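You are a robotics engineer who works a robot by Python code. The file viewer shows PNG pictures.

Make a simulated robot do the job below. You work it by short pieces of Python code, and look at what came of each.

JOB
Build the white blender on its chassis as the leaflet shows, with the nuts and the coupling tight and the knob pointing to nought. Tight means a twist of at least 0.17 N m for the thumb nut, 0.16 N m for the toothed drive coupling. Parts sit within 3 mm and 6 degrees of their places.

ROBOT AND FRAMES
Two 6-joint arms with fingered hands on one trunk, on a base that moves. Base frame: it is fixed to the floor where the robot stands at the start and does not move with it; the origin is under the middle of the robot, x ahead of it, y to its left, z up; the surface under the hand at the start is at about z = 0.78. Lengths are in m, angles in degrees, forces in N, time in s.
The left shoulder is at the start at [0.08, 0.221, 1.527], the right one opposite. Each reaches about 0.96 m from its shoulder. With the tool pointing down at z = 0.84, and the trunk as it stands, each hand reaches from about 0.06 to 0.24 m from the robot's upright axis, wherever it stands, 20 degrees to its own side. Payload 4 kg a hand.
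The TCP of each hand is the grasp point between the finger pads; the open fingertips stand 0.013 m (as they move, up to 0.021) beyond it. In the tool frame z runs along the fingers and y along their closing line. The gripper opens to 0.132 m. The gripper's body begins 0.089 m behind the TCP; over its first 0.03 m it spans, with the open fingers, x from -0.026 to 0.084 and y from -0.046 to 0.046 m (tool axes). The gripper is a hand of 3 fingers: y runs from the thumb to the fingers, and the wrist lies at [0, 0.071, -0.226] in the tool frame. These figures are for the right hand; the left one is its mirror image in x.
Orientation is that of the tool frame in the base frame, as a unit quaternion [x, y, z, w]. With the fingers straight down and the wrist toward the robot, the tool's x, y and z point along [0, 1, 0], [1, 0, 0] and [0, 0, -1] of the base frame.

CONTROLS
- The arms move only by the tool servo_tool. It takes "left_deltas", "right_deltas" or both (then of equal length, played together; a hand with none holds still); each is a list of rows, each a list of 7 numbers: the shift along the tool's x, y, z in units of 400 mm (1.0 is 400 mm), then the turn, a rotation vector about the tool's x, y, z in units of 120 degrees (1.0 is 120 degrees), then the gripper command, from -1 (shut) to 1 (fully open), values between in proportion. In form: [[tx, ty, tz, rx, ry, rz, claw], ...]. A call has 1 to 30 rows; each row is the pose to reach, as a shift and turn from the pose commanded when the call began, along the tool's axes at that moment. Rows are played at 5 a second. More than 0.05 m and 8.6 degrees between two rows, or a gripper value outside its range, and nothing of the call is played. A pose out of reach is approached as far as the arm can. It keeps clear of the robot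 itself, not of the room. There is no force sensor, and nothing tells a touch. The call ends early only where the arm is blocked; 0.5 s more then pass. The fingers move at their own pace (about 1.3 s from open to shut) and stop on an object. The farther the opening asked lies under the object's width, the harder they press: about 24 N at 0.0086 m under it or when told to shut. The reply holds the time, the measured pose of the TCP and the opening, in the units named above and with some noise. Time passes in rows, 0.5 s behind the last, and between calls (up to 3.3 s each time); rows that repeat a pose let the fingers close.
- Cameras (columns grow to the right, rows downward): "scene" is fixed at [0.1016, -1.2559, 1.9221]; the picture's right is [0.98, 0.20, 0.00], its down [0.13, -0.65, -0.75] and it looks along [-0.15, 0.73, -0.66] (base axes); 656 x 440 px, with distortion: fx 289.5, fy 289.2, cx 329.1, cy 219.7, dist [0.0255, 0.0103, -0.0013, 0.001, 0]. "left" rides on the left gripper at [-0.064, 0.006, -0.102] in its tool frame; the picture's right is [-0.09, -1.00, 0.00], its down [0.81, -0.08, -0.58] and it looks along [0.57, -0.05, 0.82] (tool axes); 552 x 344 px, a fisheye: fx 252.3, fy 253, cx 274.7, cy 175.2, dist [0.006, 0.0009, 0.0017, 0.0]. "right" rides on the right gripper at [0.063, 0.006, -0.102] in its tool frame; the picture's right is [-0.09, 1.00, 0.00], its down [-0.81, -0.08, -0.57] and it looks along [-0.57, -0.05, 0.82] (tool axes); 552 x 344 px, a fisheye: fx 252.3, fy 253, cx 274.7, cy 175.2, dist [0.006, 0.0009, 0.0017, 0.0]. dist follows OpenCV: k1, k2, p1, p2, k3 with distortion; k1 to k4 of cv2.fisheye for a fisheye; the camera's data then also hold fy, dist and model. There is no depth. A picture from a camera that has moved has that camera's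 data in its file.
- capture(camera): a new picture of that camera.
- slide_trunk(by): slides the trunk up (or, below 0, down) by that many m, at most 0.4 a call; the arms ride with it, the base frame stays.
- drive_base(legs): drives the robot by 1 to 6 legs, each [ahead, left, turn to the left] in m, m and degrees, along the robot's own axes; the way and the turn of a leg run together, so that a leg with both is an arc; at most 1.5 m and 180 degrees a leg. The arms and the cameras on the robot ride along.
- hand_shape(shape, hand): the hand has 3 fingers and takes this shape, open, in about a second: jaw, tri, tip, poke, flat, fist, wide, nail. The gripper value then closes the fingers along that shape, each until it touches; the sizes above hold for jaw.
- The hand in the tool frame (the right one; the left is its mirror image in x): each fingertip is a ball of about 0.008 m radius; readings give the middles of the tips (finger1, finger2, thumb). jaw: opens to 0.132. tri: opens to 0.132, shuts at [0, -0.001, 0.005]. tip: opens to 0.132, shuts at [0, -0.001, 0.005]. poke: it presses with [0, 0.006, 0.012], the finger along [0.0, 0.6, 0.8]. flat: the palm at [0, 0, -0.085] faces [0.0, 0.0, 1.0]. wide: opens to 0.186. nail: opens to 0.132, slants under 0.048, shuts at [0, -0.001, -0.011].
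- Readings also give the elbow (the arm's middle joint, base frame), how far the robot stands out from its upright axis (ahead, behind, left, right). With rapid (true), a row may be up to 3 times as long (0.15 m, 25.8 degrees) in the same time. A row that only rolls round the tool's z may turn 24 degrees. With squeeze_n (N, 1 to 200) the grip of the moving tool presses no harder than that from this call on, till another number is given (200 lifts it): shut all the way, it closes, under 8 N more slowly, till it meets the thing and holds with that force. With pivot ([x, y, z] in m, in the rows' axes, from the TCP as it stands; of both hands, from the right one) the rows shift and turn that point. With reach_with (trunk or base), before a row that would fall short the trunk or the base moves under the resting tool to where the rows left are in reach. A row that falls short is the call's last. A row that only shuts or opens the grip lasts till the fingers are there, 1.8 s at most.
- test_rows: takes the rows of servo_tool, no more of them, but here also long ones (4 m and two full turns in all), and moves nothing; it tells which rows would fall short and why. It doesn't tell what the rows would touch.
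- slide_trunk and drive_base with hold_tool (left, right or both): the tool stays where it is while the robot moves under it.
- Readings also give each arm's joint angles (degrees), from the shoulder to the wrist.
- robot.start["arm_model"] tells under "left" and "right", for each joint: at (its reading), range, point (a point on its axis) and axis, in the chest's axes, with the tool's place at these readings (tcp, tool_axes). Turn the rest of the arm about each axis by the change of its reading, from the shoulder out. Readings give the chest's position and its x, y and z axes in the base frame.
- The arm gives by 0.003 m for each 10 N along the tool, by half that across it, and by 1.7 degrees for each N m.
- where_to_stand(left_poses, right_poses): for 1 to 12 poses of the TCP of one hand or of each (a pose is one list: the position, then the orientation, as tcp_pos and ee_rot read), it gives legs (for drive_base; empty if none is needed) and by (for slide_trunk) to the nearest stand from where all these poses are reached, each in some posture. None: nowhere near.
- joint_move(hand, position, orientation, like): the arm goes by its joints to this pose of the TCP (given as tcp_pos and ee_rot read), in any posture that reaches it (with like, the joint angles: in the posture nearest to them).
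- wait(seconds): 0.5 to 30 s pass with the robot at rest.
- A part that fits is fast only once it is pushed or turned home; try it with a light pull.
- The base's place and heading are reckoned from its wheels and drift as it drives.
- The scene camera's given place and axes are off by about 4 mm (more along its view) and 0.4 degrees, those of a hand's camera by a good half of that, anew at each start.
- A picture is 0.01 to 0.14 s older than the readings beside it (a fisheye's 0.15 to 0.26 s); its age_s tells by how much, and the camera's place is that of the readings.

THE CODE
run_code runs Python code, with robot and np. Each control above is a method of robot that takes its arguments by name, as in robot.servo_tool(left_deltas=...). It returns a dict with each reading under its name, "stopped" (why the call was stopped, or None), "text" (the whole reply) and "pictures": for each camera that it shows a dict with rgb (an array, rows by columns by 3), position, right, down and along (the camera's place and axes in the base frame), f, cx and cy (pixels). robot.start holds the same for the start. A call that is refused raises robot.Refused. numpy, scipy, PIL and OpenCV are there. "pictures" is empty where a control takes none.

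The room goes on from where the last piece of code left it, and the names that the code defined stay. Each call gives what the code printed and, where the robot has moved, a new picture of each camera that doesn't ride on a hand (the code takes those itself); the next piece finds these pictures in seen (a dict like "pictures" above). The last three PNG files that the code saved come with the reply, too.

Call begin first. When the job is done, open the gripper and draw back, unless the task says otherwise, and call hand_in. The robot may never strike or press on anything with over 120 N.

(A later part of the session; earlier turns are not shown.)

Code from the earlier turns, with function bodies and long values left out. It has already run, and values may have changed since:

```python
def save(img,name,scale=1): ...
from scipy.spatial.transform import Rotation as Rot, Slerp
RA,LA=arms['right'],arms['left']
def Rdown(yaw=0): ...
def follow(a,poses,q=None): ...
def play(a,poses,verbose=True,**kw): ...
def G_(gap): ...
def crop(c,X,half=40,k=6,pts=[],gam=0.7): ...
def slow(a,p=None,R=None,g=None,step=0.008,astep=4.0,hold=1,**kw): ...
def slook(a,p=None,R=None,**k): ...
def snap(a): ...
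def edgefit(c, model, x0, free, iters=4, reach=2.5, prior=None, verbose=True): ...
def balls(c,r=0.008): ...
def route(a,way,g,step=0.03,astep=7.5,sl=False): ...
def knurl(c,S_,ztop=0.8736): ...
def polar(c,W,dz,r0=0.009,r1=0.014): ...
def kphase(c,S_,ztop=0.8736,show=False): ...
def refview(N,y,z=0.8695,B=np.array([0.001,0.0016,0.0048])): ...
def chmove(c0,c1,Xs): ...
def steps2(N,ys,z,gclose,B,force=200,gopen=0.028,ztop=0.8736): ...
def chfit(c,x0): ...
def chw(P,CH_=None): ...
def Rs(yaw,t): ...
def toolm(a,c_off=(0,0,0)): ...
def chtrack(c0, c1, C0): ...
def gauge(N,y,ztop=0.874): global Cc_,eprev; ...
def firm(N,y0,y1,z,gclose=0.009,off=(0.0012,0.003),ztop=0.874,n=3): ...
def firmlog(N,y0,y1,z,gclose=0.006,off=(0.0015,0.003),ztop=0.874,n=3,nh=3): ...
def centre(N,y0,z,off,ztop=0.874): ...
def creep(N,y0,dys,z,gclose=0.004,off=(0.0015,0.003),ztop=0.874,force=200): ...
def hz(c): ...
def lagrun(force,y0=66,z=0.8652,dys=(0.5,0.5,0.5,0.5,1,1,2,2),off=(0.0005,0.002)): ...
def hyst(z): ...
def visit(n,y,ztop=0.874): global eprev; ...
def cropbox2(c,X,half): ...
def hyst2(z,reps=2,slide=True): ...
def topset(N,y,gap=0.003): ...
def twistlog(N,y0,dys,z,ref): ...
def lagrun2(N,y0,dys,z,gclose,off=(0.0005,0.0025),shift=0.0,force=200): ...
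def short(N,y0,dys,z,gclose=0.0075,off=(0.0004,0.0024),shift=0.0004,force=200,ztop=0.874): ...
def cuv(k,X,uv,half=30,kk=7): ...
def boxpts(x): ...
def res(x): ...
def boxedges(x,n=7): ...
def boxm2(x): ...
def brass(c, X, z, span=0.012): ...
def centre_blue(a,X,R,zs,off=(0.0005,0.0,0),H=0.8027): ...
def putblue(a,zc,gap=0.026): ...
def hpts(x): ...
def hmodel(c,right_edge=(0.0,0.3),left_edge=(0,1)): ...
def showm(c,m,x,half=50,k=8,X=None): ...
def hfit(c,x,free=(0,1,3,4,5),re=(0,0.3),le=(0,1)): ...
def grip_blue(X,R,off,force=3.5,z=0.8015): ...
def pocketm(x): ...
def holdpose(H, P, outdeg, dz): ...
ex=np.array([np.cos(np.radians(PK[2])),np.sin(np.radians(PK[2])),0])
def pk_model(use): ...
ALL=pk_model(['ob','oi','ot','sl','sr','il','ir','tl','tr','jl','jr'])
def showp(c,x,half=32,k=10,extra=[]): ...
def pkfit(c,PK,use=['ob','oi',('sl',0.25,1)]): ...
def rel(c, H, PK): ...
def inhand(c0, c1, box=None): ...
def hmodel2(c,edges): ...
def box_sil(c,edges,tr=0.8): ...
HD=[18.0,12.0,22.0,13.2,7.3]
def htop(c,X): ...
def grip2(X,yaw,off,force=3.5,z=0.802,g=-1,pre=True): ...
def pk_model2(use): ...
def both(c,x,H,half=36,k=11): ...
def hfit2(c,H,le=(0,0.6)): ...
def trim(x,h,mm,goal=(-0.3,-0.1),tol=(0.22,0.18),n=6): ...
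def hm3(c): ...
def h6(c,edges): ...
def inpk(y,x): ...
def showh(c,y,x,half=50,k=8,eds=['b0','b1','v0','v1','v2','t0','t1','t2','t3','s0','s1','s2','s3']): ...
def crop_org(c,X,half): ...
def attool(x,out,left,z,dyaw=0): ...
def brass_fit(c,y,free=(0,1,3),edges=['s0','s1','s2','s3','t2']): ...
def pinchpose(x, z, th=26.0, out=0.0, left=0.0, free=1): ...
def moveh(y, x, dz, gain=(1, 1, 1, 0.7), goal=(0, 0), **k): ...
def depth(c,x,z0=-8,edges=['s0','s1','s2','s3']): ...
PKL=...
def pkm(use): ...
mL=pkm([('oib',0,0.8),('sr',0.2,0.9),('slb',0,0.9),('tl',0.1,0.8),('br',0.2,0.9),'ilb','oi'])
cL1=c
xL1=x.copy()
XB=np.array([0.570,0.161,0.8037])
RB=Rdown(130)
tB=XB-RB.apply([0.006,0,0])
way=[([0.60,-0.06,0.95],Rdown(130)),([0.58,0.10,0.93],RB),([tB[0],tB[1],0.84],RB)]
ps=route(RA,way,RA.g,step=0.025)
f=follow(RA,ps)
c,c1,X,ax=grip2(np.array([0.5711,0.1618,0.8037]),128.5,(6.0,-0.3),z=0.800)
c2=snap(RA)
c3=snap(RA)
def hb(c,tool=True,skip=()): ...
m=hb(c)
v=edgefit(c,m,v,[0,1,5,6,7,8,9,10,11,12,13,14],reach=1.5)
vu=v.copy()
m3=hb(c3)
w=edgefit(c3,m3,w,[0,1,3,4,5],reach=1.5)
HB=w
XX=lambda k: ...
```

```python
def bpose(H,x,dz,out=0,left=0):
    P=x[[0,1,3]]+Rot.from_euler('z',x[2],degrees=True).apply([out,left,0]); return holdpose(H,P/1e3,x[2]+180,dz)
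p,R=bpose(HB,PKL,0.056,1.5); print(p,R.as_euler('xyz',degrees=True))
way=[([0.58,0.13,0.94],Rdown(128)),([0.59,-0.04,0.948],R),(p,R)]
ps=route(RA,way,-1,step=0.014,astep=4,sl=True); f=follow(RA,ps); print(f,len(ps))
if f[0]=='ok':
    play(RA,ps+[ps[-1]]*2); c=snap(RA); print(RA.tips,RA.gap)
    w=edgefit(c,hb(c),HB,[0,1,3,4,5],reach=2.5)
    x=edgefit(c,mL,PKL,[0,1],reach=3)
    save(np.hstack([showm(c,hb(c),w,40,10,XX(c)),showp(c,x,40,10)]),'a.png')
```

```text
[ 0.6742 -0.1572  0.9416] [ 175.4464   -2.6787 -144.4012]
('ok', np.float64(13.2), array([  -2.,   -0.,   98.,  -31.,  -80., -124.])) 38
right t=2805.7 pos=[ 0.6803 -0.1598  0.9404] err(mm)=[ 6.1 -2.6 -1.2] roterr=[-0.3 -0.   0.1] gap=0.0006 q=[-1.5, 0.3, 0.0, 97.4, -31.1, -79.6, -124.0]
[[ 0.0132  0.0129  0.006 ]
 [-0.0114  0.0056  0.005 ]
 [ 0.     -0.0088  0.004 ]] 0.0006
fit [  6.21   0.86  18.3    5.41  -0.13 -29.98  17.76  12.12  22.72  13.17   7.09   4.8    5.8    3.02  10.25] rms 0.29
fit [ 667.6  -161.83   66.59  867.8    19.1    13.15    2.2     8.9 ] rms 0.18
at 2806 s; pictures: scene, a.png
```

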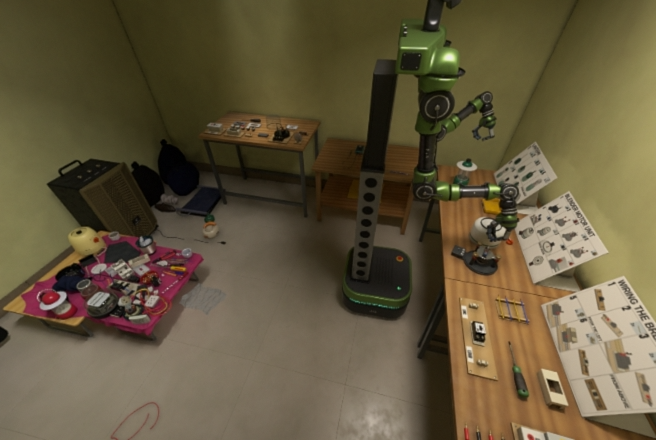

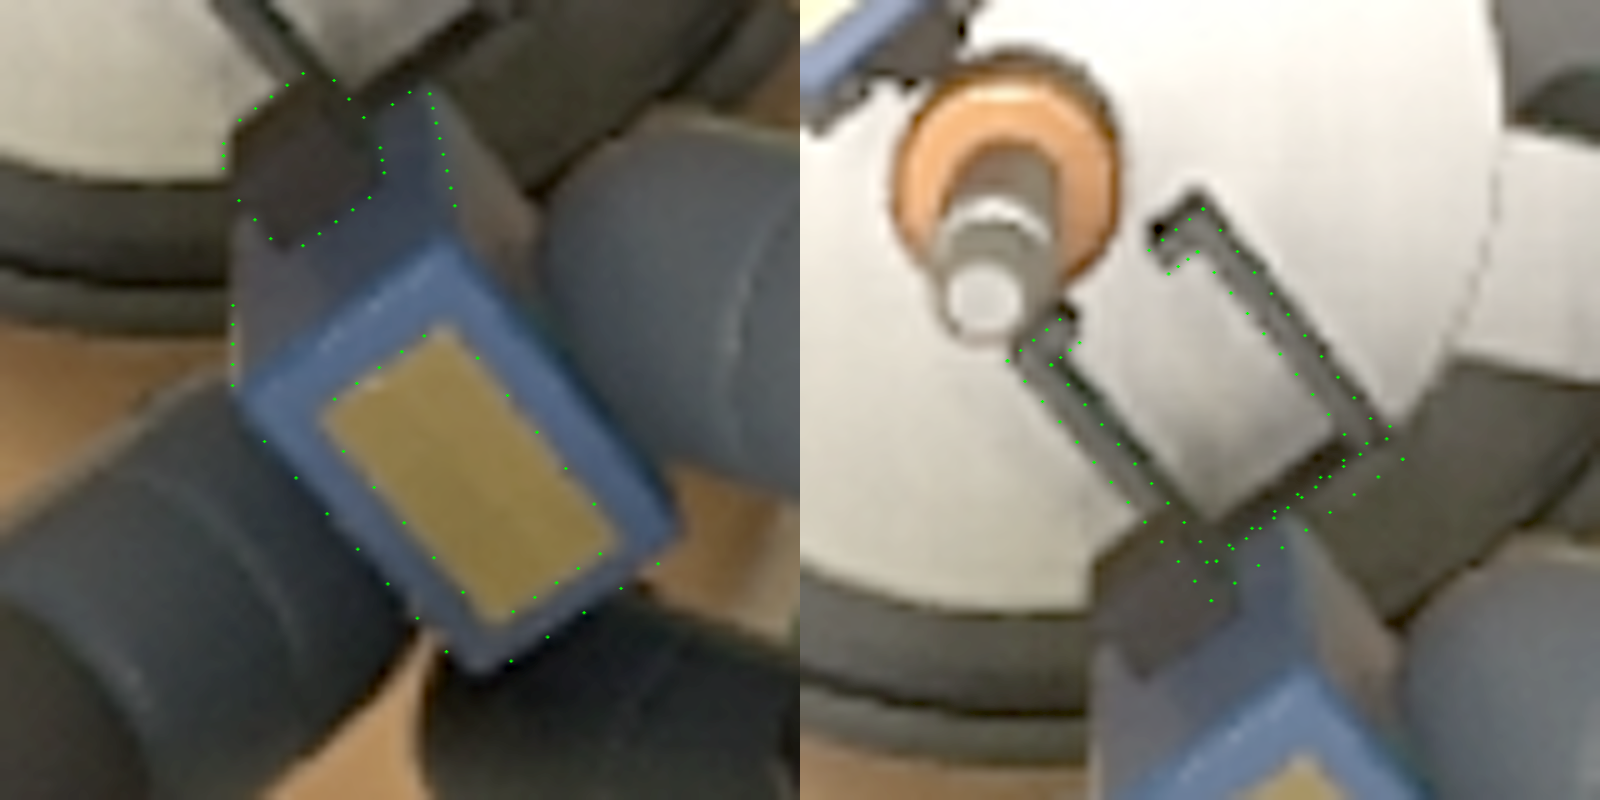

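```python
HB[[0,1,3,4,5]]=(HB[[0,1,3,4,5]]+w[[0,1,3,4,5]])/2
def landm(v,x):
    # v: brass centre (out,left) in the pocket frame, commutator centre, radius
    R_=Rot.from_euler('z',x[2],degrees=True); Wd=lambda P:(R_.apply(np.asarray(P,float))+[x[0],x[1],x[3]])/1e3; out=[]
    B=np.array([[-6.6,-3.55],[-6.6,3.55],[6.6,3.55],[6.6,-3.55]])+v[:2]
    for i in range(4):
        t=np.linspace(0,1,9); P=B[i]+(B[(i+1)%4]-B[i])*t[:,None]; out.append((Wd(np.c_[P,np.full(9,12.5)]),(t>0.1)&(t<0.9)))
    a=np.linspace(0,360,36,endpoint=False); k=(a>=45)&(a<=270)
    out.append((Wd(np.c_[v[2]+v[4]*np.cos(np.radians(a)),v[3]+v[4]*np.sin(np.radians(a)),np.full(36,9.8)]),k))
    return out
vl=edgefit(cL1,lambda v:landm(v,xL1),[-44.5,0,-22,0,8],range(5),reach=5); vl=edgefit(cL1,lambda v:landm(v,xL1),vl,range(5),reach=2)
mL2=lambda x:landm(vl,x)+pkm([('slb',0,0.35),'ilb'])(x)
PKL[:2]=x[:2]
p,R=bpose(HB,PKL,0.014,1.0); c=slook(RA,p,R,step=0.004)
x=edgefit(c,mL2,PKL,[0,1],reach=4); x=edgefit(c,mL2,x,[0,1],reach=2); print(rel(c,HB,x))
def showb(c,x,H,half=50,k=8): return crop(c,x[[0,1,3]]/1e3+ex*0.012,half,k,[(np.vstack([P for P,k_ in ALL(x)]),(0,255,0)),(np.vstack([P[k_] for P,k_ in landm(vl,x)]),(0,255,255)),(np.vstack([P[k_] for P,k_ in hb(c)(H)]),(255,0,0))],gam=0.55)
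save(np.hstack([showb(cL1,xL1,HB),showb(c,x,HB)]),'a.png')
```

```text
fit [-45.17   0.65 -22.     0.42   8.  ] rms 0.54
fit [-45.17   0.65 -22.39   0.45   7.71] rms 0.26
right t=2808.9 pos=[ 0.6813 -0.1606  0.9001] err(mm)=[ 6.1 -2.   0.5] roterr=[-0.4 -0.  -0. ] gap=0.0006 q=[-1.3, 0.6, 0.0, 90.2, -31.8, -73.3, -120.9]
fit [ 667.51 -161.72   66.59  867.8    19.1    13.15    2.2     8.9 ] rms 0.39
fit [ 667.52 -161.73   66.59  867.8    19.1    13.15    2.2     8.9 ] rms 0.3
[ 0.94 -0.12 14.  ]
at 2809 s; pictures: scene, a.png
```

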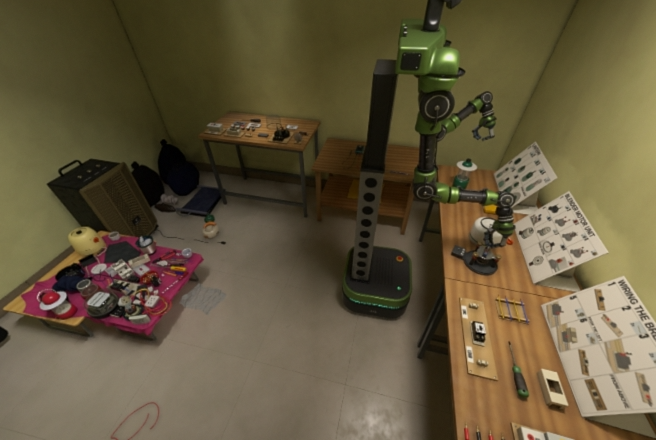

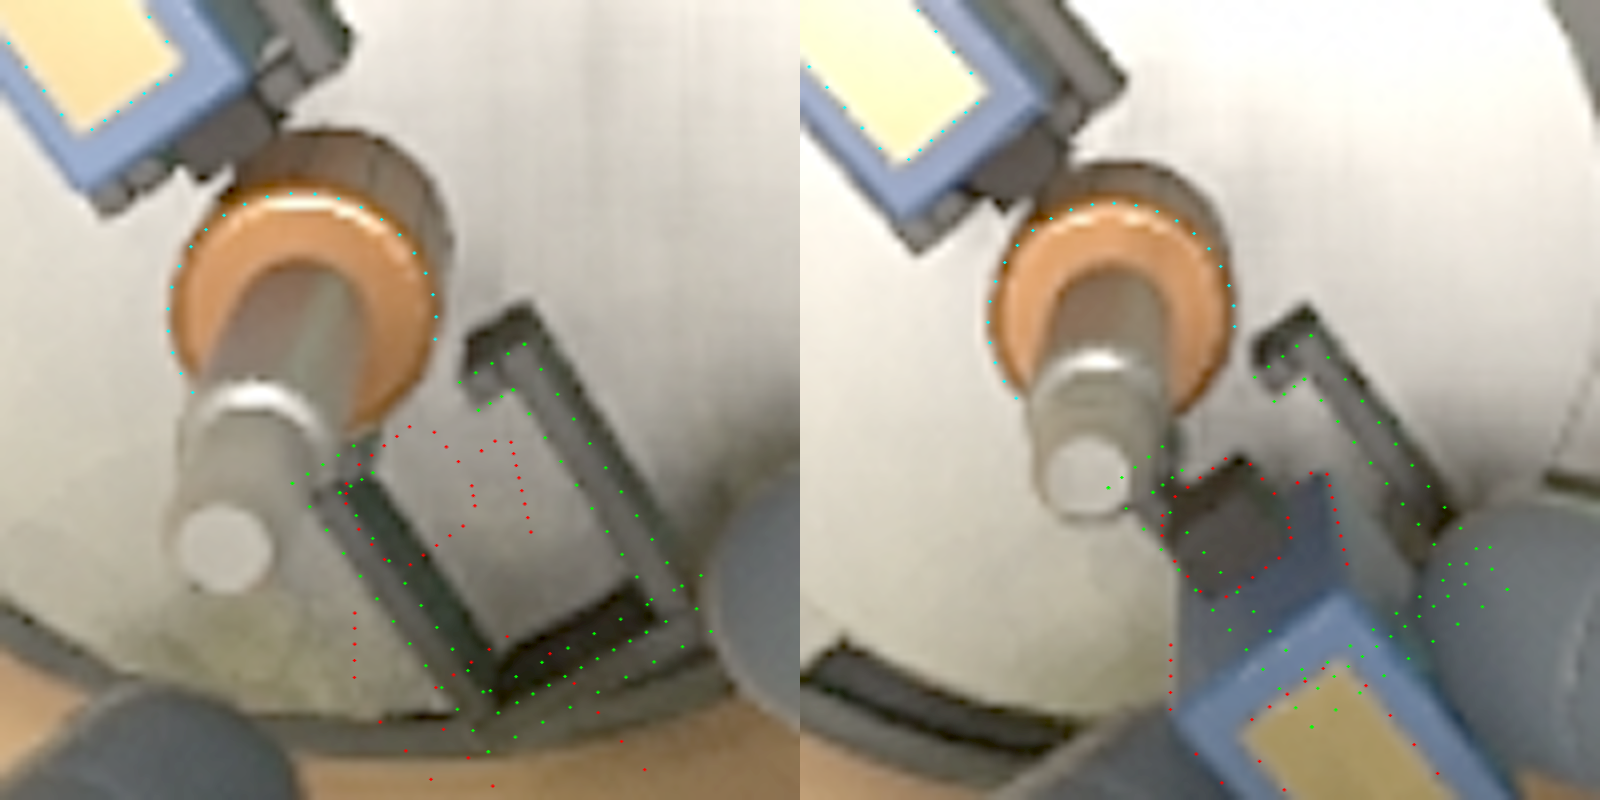

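```python
def meas(c,x,H):
    x=edgefit(c,mL2,x,[0,1],reach=3,verbose=False); x=edgefit(c,mL2,x,[0,1],reach=1.8,verbose=False)
    w=edgefit(c,hb(c,skip=('vl',)),H,[0,1,3,4,5],reach=2,verbose=False); print('rel',rel(c,H,x),'hand',np.round(w[[0,1,3,4,5]]-H[[0,1,3,4,5]],2),RA.gap); return x,w
PKL[:2]=x[:2]
p,R=bpose(HB,PKL,0.0025,0.5); c=slook(RA,p,R,step=0.002); x,w=meas(c,x,HB)
save(np.hstack([crop(c,x[[0,1,3]]/1e3+ex*0.008,36,11,gam=0.55),showb(c,x,HB,36,11)]),'a.png')
```

```text
right t=2811.0 pos=[ 0.6821 -0.1617  0.8873] err(mm)=[ 7.2 -2.7 -0.8] roterr=[-0.4 -0.  -0. ] gap=0.0006 q=[-1.3, 0.9, 0.0, 87.9, -32.1, -71.5, -119.8]
rel [ 0.47 -0.43  2.5 ] hand [-0.12  0.13 -0.31 -0.27  0.09] 0.0006
at 2811 s; pictures: scene, a.png
```

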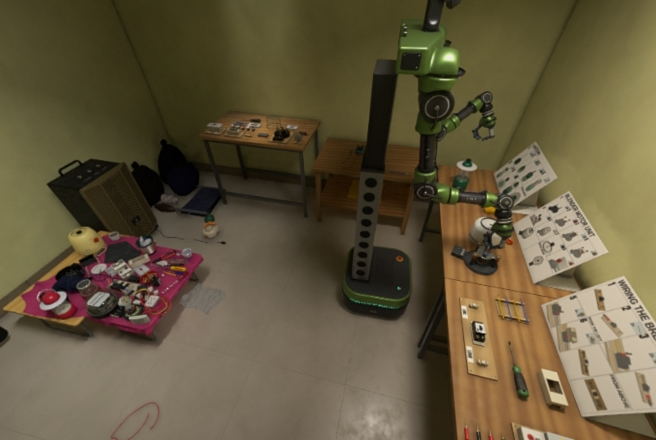

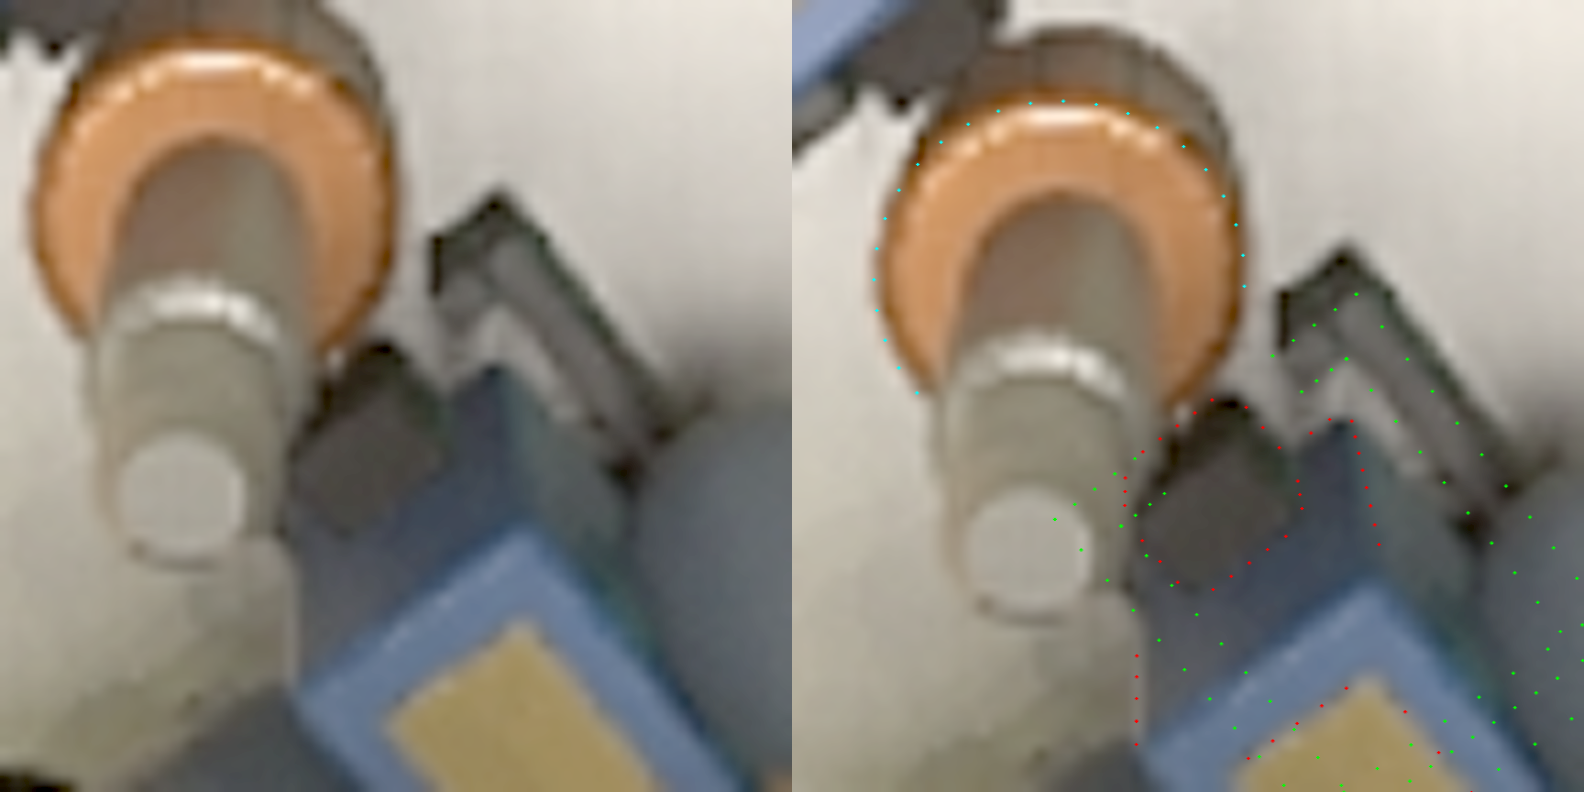

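```python
PKL[:2]=x[:2]; cs=[]
for dz in (0.001,-0.001,-0.003):
    p,R=bpose(HB,PKL,dz,0.05); slow(RA,p,R,step=0.001,hold=3,verbose=False); c=snap(RA); x,w=meas(c,x,HB); cs.append(c)
    if np.abs(w[:2]-HB[:2]).max()>0.45 or np.abs(w[3:6]-HB[3:6]).max()>1.8: break
save(np.hstack([crop(k,x[[0,1,3]]/1e3+ex*0.004,36,7,gam=0.55) for k in cs]),'a.png')
```

```text
rel [0.1  0.18 1.  ] hand [-1.3   0.6  -0.33 -3.29 -6.02] 0.0
at 2813 s; pictures: scene, a.png
```

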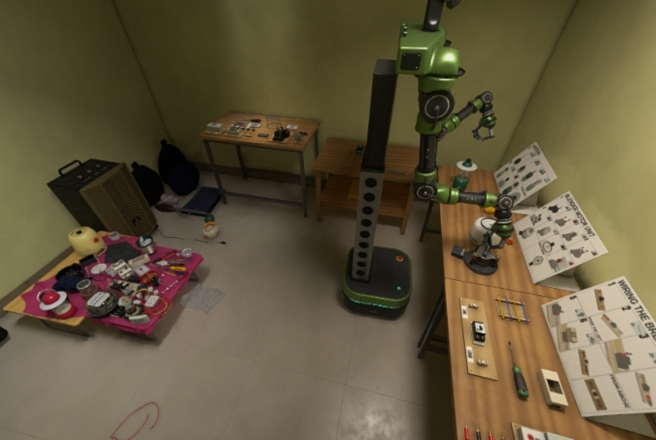

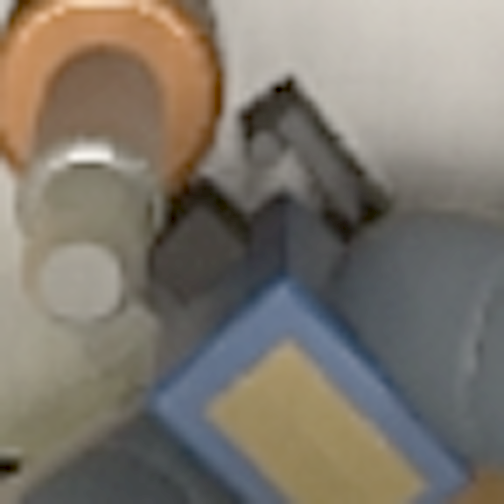

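```python
c=snap(RA); print(RA.tips,RA.gap)
w=edgefit(c,hb(c,skip=('vl',)),w,[0,1,3,4,5],reach=2.5); w2=edgefit(c,hb(c,skip=('vl',)),w,range(6),reach=1.5); print(rel(c,w,x),rel(c,w2,x))
def hworld(c,w):
    R_=c['cR']*Rot.from_euler('xyz',w[3:6],degrees=True)*Rot.from_euler('x',180,degrees=True); e=R_.as_euler('xyz',degrees=True); return np.round(e,1)
print(hworld(c,w),hworld(c,HB))
save(np.hstack([crop(c,x[[0,1,3]]/1e3+[0,0,0.008],44,9,gam=0.55),crop(c,x[[0,1,3]]/1e3+[0,0,0.008],44,9,[(np.vstack([P for P,k_ in ALL(x)]),(0,255,0)),(np.vstack([P[k_] for P,k_ in hb(c)(w)]),(255,0,0))],gam=0.55)]),'a.png')
```

```text
[[ 0.0121  0.01    0.0048]
 [-0.0114  0.0056  0.005 ]
 [-0.0003 -0.0057  0.0045]] 0.0
fit [  4.95   1.51  18.3    5.1   -3.36 -36.57  17.76  12.12  22.72  13.17   7.09   4.8    5.8    3.02  10.25] rms 0.37
fit [  4.75   1.5   18.85   4.87  -3.19 -36.58  17.76  12.12  22.72  13.17   7.09   4.8    5.8    3.02  10.25] rms 0.25
[1.54 0.01 0.98] [ 1.71 -0.05  0.43]
[  -0.2    3.9 -107.7] [   0.     0.  -113.4]
at 2813 s; pictures: a.png
```

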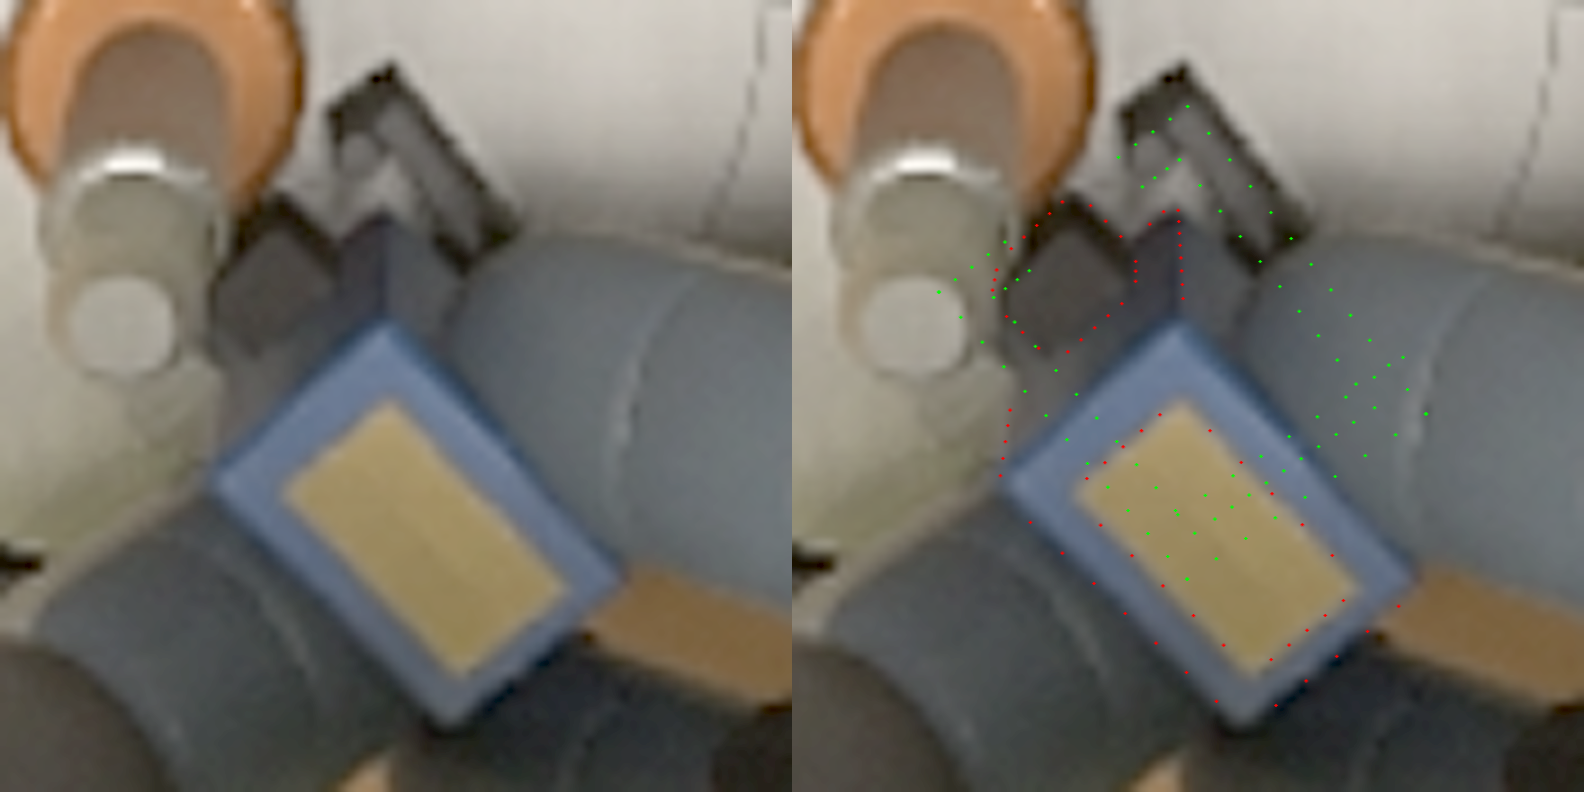

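```python
HB=w.copy(); HB[:6]=(w[:6]+w2[:6])/2; PKL[:2]=x[:2]
slow(RA,RA.p+[0,0,0.001],step=0.001,hold=0,verbose=False)
p,R=bpose(HB,PKL,0.002,0.4); slow(RA,p,R,step=0.0012,astep=2,hold=3); c=snap(RA); x,w=meas(c,x,HB); print(RA.tips.tolist())
save(np.hstack([crop(c,x[[0,1,3]]/1e3+[0,0,0.008],44,9,gam=0.55),crop(c,x[[0,1,3]]/1e3+[0,0,0.008],44,9,[(np.vstack([P for P,k_ in ALL(x)]),(0,255,0)),(np.vstack([P[k_] for P,k_ in hb(c)(w)]),(255,0,0))],gam=0.55)]),'a.png')
```

```text
right t=2815.1 pos=[ 0.6788 -0.1614  0.8867] err(mm)=[ 4.5 -1.6 -1. ] roterr=[-0.2  0.2  0. ] gap=0.0 q=[-3.4, 2.4, 0.0, 85.5, -37.2, -76.4, -113.3]
rel [-0.1   0.84  2.  ] hand [-0.53 -0.24  1.93 -1.64  0.64] 0.0
[[0.0121, 0.01, 0.0048], [-0.0114, 0.0056, 0.005], [-0.0001, -0.0062, 0.0024]]
at 2815 s; pictures: scene, a.png
```

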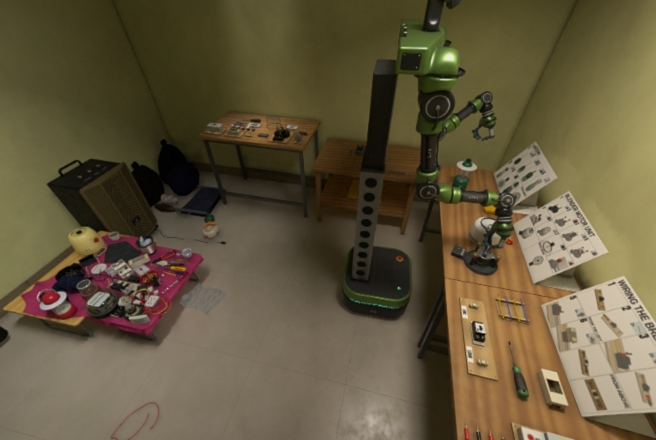

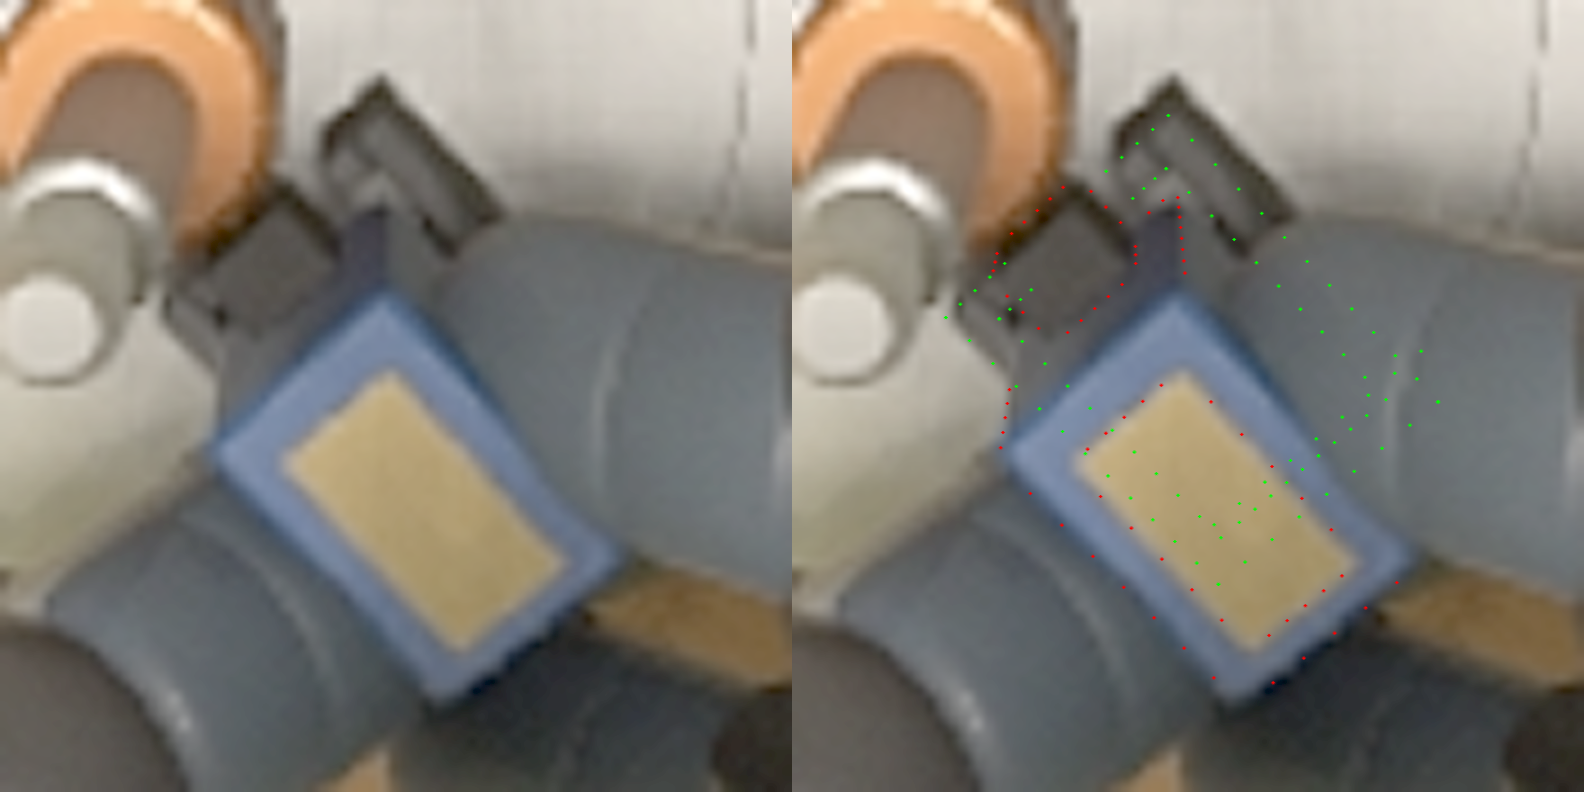

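```python
print(rel(c,w,x)); r=rel(c,w,x); HB=w.copy(); cs=[]
d=-Rot.from_euler('z',x[2],degrees=True).apply([r[0]-0.05,r[1],0])/1e3
for k,dz in enumerate((-0.0015,-0.002,-0.002)):
    slow(RA,RA.p+(d if k==0 else 0)+[0,0,dz],step=0.001,hold=3,verbose=False); c=snap(RA); x,w=meas(c,x,HB); cs.append(c); print(RA.tips.tolist())
    if np.abs(w[:2]-HB[:2]).max()>0.7 or np.abs(w[3:6]-HB[3:6]).max()>2.5: break
save(np.hstack([crop(k,x[[0,1,3]]/1e3+[0,0,0.008],40,7,gam=0.55) for k in cs]),'a.png')
```

```text
[0.19 0.33 1.94]
rel [ 0.12 -0.79  0.44] hand [-0.08 -0.17  0.39  0.02  0.39] 0.0
[[0.0121, 0.01, 0.0048], [-0.0114, 0.0056, 0.005], [-0.0001, -0.0062, 0.0024]]
rel [-0.26 -1.17 -1.56] hand [-0.18 -0.95  3.19  2.14  2.37] 0.0
[[0.0121, 0.01, 0.0048], [-0.0114, 0.0056, 0.005], [0.0004, -0.0046, 0.0035]]
at 2818 s; pictures: scene, a.png
```

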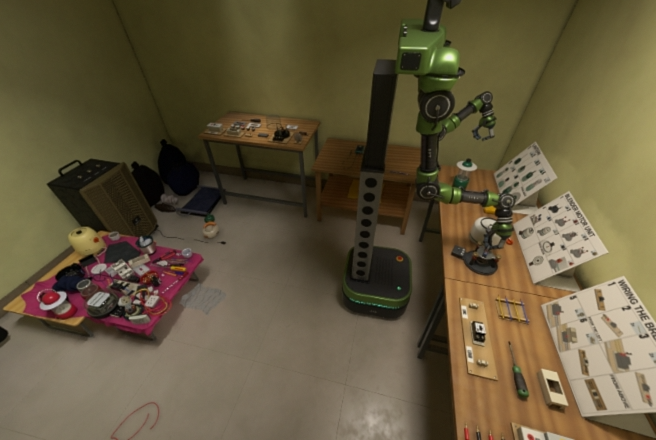

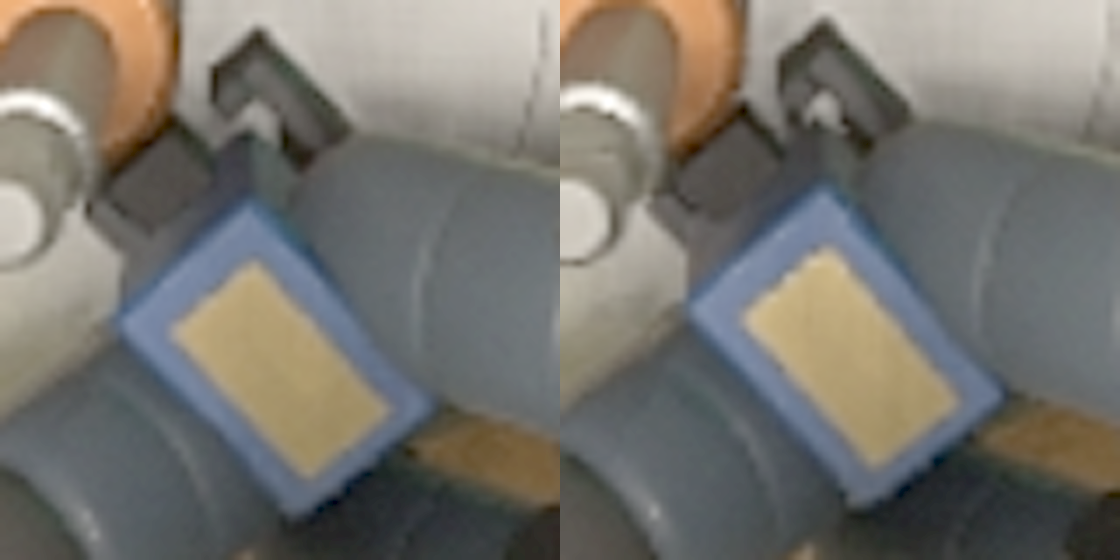

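```python
eo=np.array([np.cos(np.radians(x[2])),np.sin(np.radians(x[2])),0]); el=np.array([-eo[1],eo[0],0])
def mv(o,l,dz,n=3):
    play(RA,[(RA.p+(eo*o+el*l+[0,0,dz])/1e3,RA.R,RA.g)]*n,verbose=False); return snap(RA)
cs=[]; HB=w.copy()
c=mv(0,0.0,1.0); x,w=meas(c,x,HB); cs.append(c); print(rel(c,w,x))
c=mv(0,0.9,0.0); x,w=meas(c,x,HB); cs.append(c); print(rel(c,w,x),hworld(c,w))
save(np.hstack([crop(k,x[[0,1,3]]/1e3+[0,0,0.008],40,10,gam=0.55) for k in cs]),'a.png')
```

```text
rel [-0.2  -1.84 -0.61] hand [-0.28  0.78 -1.75 -1.96 -0.11] 0.0
[ 0.49 -1.38 -0.61]
rel [-0.43 -1.06 -0.61] hand [ 0.72 -0.05 -1.43  0.74  0.31] 0.0
[-1.03 -0.68 -0.54] [   3.9   -1.5 -116.6]
at 2820 s; pictures: scene, a.png
```

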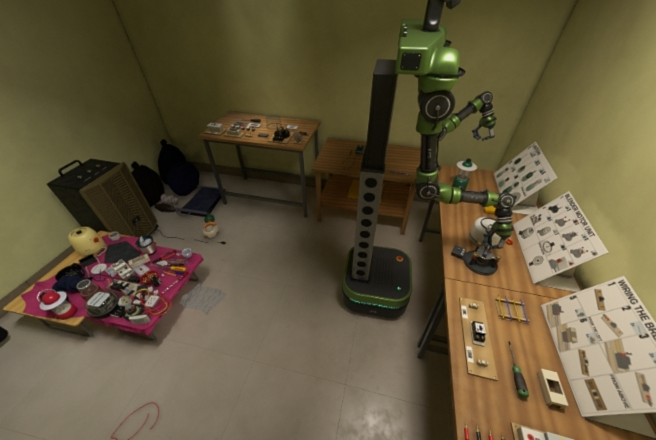

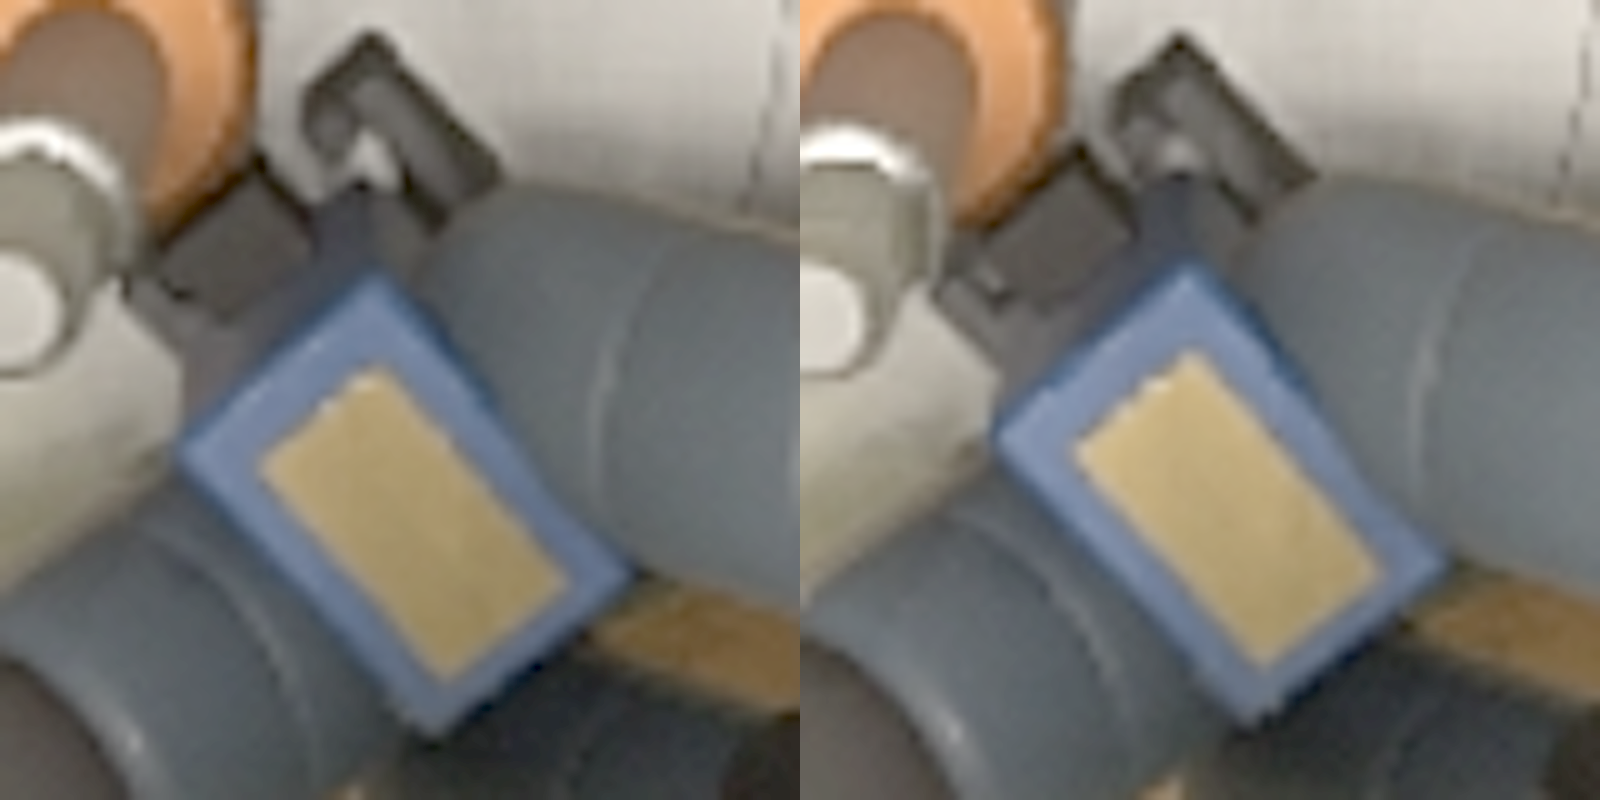

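```python
cs=[c]
c=mv(-0.1,0.4,-1.5); cs.append(c); print(RA.tips.tolist())
c=mv(0,0.0,-1.5); cs.append(c); print(RA.tips.tolist())
out=[]
for k in cs:
    xx=edgefit(k,mL2,x,[0,1],reach=3,verbose=False); xx=edgefit(k,mL2,xx,[0,1],reach=1.8); out.append(crop(k,xx[[0,1,3]]/1e3+[0,0,0.008],36,7,gam=0.5))
x=xx; save(np.hstack(out),'a.png')
```

```text
[[0.0121, 0.01, 0.0048], [-0.0114, 0.0056, 0.005], [-0.0008, -0.0065, 0.0028]]
[[0.012, 0.0119, 0.0059], [-0.0114, 0.0056, 0.005], [-0.0008, -0.0065, 0.0028]]
fit [ 667.26 -161.04   66.59  867.8    19.1    13.15    2.2     8.9 ] rms 0.28
fit [ 667.07 -161.52   66.59  867.8    19.1    13.15    2.2     8.9 ] rms 0.29
fit [ 667.87 -161.74   66.59  867.8    19.1    13.15    2.2     8.9 ] rms 0.25
at 2822 s; pictures: scene, a.png
```

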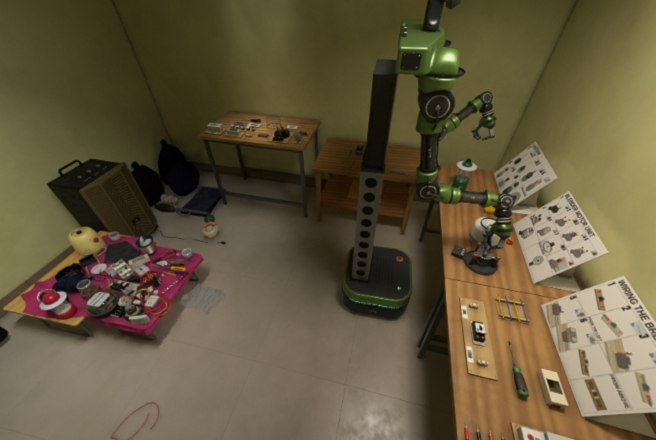

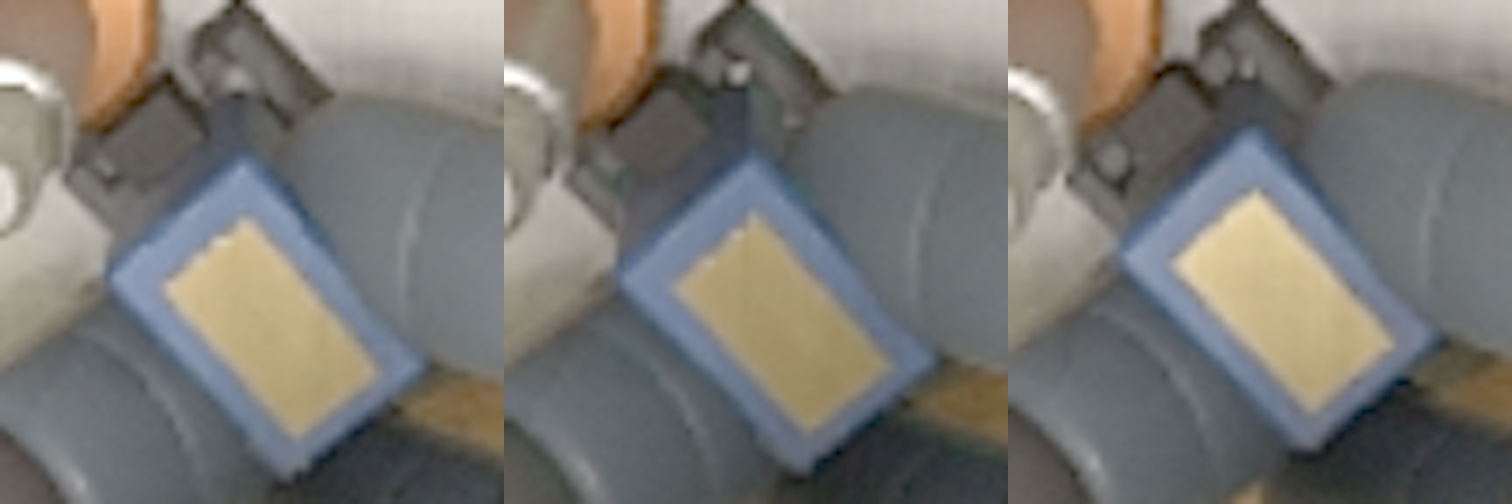

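```python
cs=[c]
c=mv(-0.4,0.0,-0.5); cs.append(c); print(RA.tips.tolist())
c=mv(0,0.0,-1.5); cs.append(c); print(RA.tips.tolist())
out=[]
for k in cs:
    xx=edgefit(k,mL2,x,[0,1],reach=3,verbose=False); xx=edgefit(k,mL2,xx,[0,1],reach=1.8); out.append(crop(k,xx[[0,1,3]]/1e3+[0,0,0.006],38,7,gam=0.5))
x=xx; save(np.hstack(out),'a.png')
```

```text
[[0.012, 0.0119, 0.0059], [-0.0114, 0.0056, 0.005], [-0.0008, -0.0065, 0.0028]]
[[0.012, 0.0119, 0.0059], [-0.0114, 0.0056, 0.005], [-0.0008, -0.0065, 0.0028]]
fit [ 667.87 -161.74   66.59  867.8    19.1    13.15    2.2     8.9 ] rms 0.25
fit [ 667.25 -161.12   66.59  867.8    19.1    13.15    2.2     8.9 ] rms 0.25
fit [ 667.19 -160.46   66.59  867.8    19.1    13.15    2.2     8.9 ] rms 0.33
at 2823 s; pictures: scene, a.png
```

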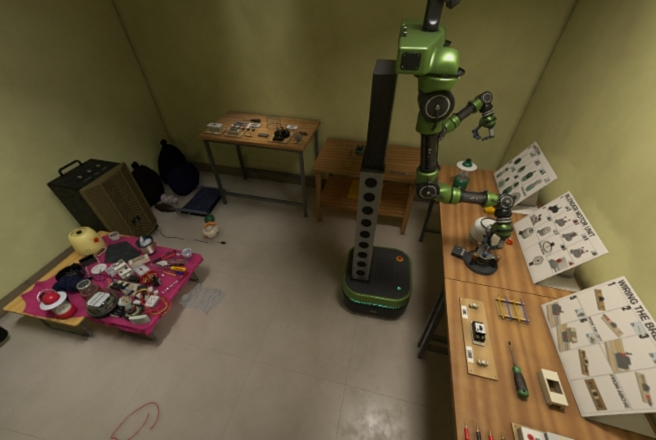

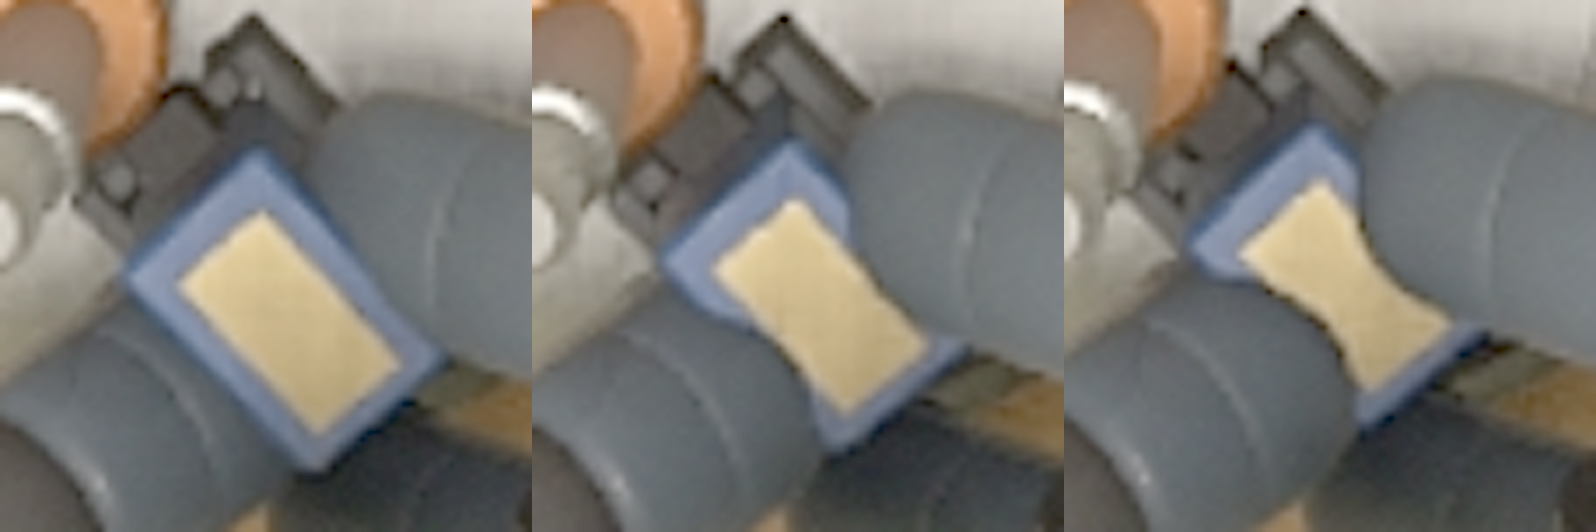

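```python
play(RA,[(RA.p,RA.R,G_(0.024))]*4,verbose=False); c=snap(RA)
c2=slook(RA,RA.p+[0,0,0.015],step=0.003)
out=[]
for k in (c,c2):
    xx=edgefit(k,mL2,x,[0,1],reach=3,verbose=False); xx=edgefit(k,mL2,xx,[0,1],reach=1.8); yd=depth(k,xx,z0=-9); out.append(crop(k,xx[[0,1,3]]/1e3+ex*0.018,70,6,gam=0.55))
x=xx; save(np.hstack(out),'a.png')
```

```text
right t=2826.6 pos=[ 0.6784 -0.1628  0.8947] err(mm)=[ 5.3 -2.8 -0.5] roterr=[-0.3 -0.1  0. ] gap=0.024 q=[-3.3, 2.1, 0.0, 87.2, -37.0, -77.4, -114.2]
fit [ 668.08 -161.08   66.59  867.8    19.1    13.15    2.2     8.9 ] rms 0.31
fit [-7.4   0.66 -1.81] rms 0.14
fit [ 667.61 -161.11   66.59  867.8    19.1    13.15    2.2     8.9 ] rms 0.26
fit [-4.77  1.18 -1.81] rms 0.53
at 2827 s; pictures: scene, a.png
```

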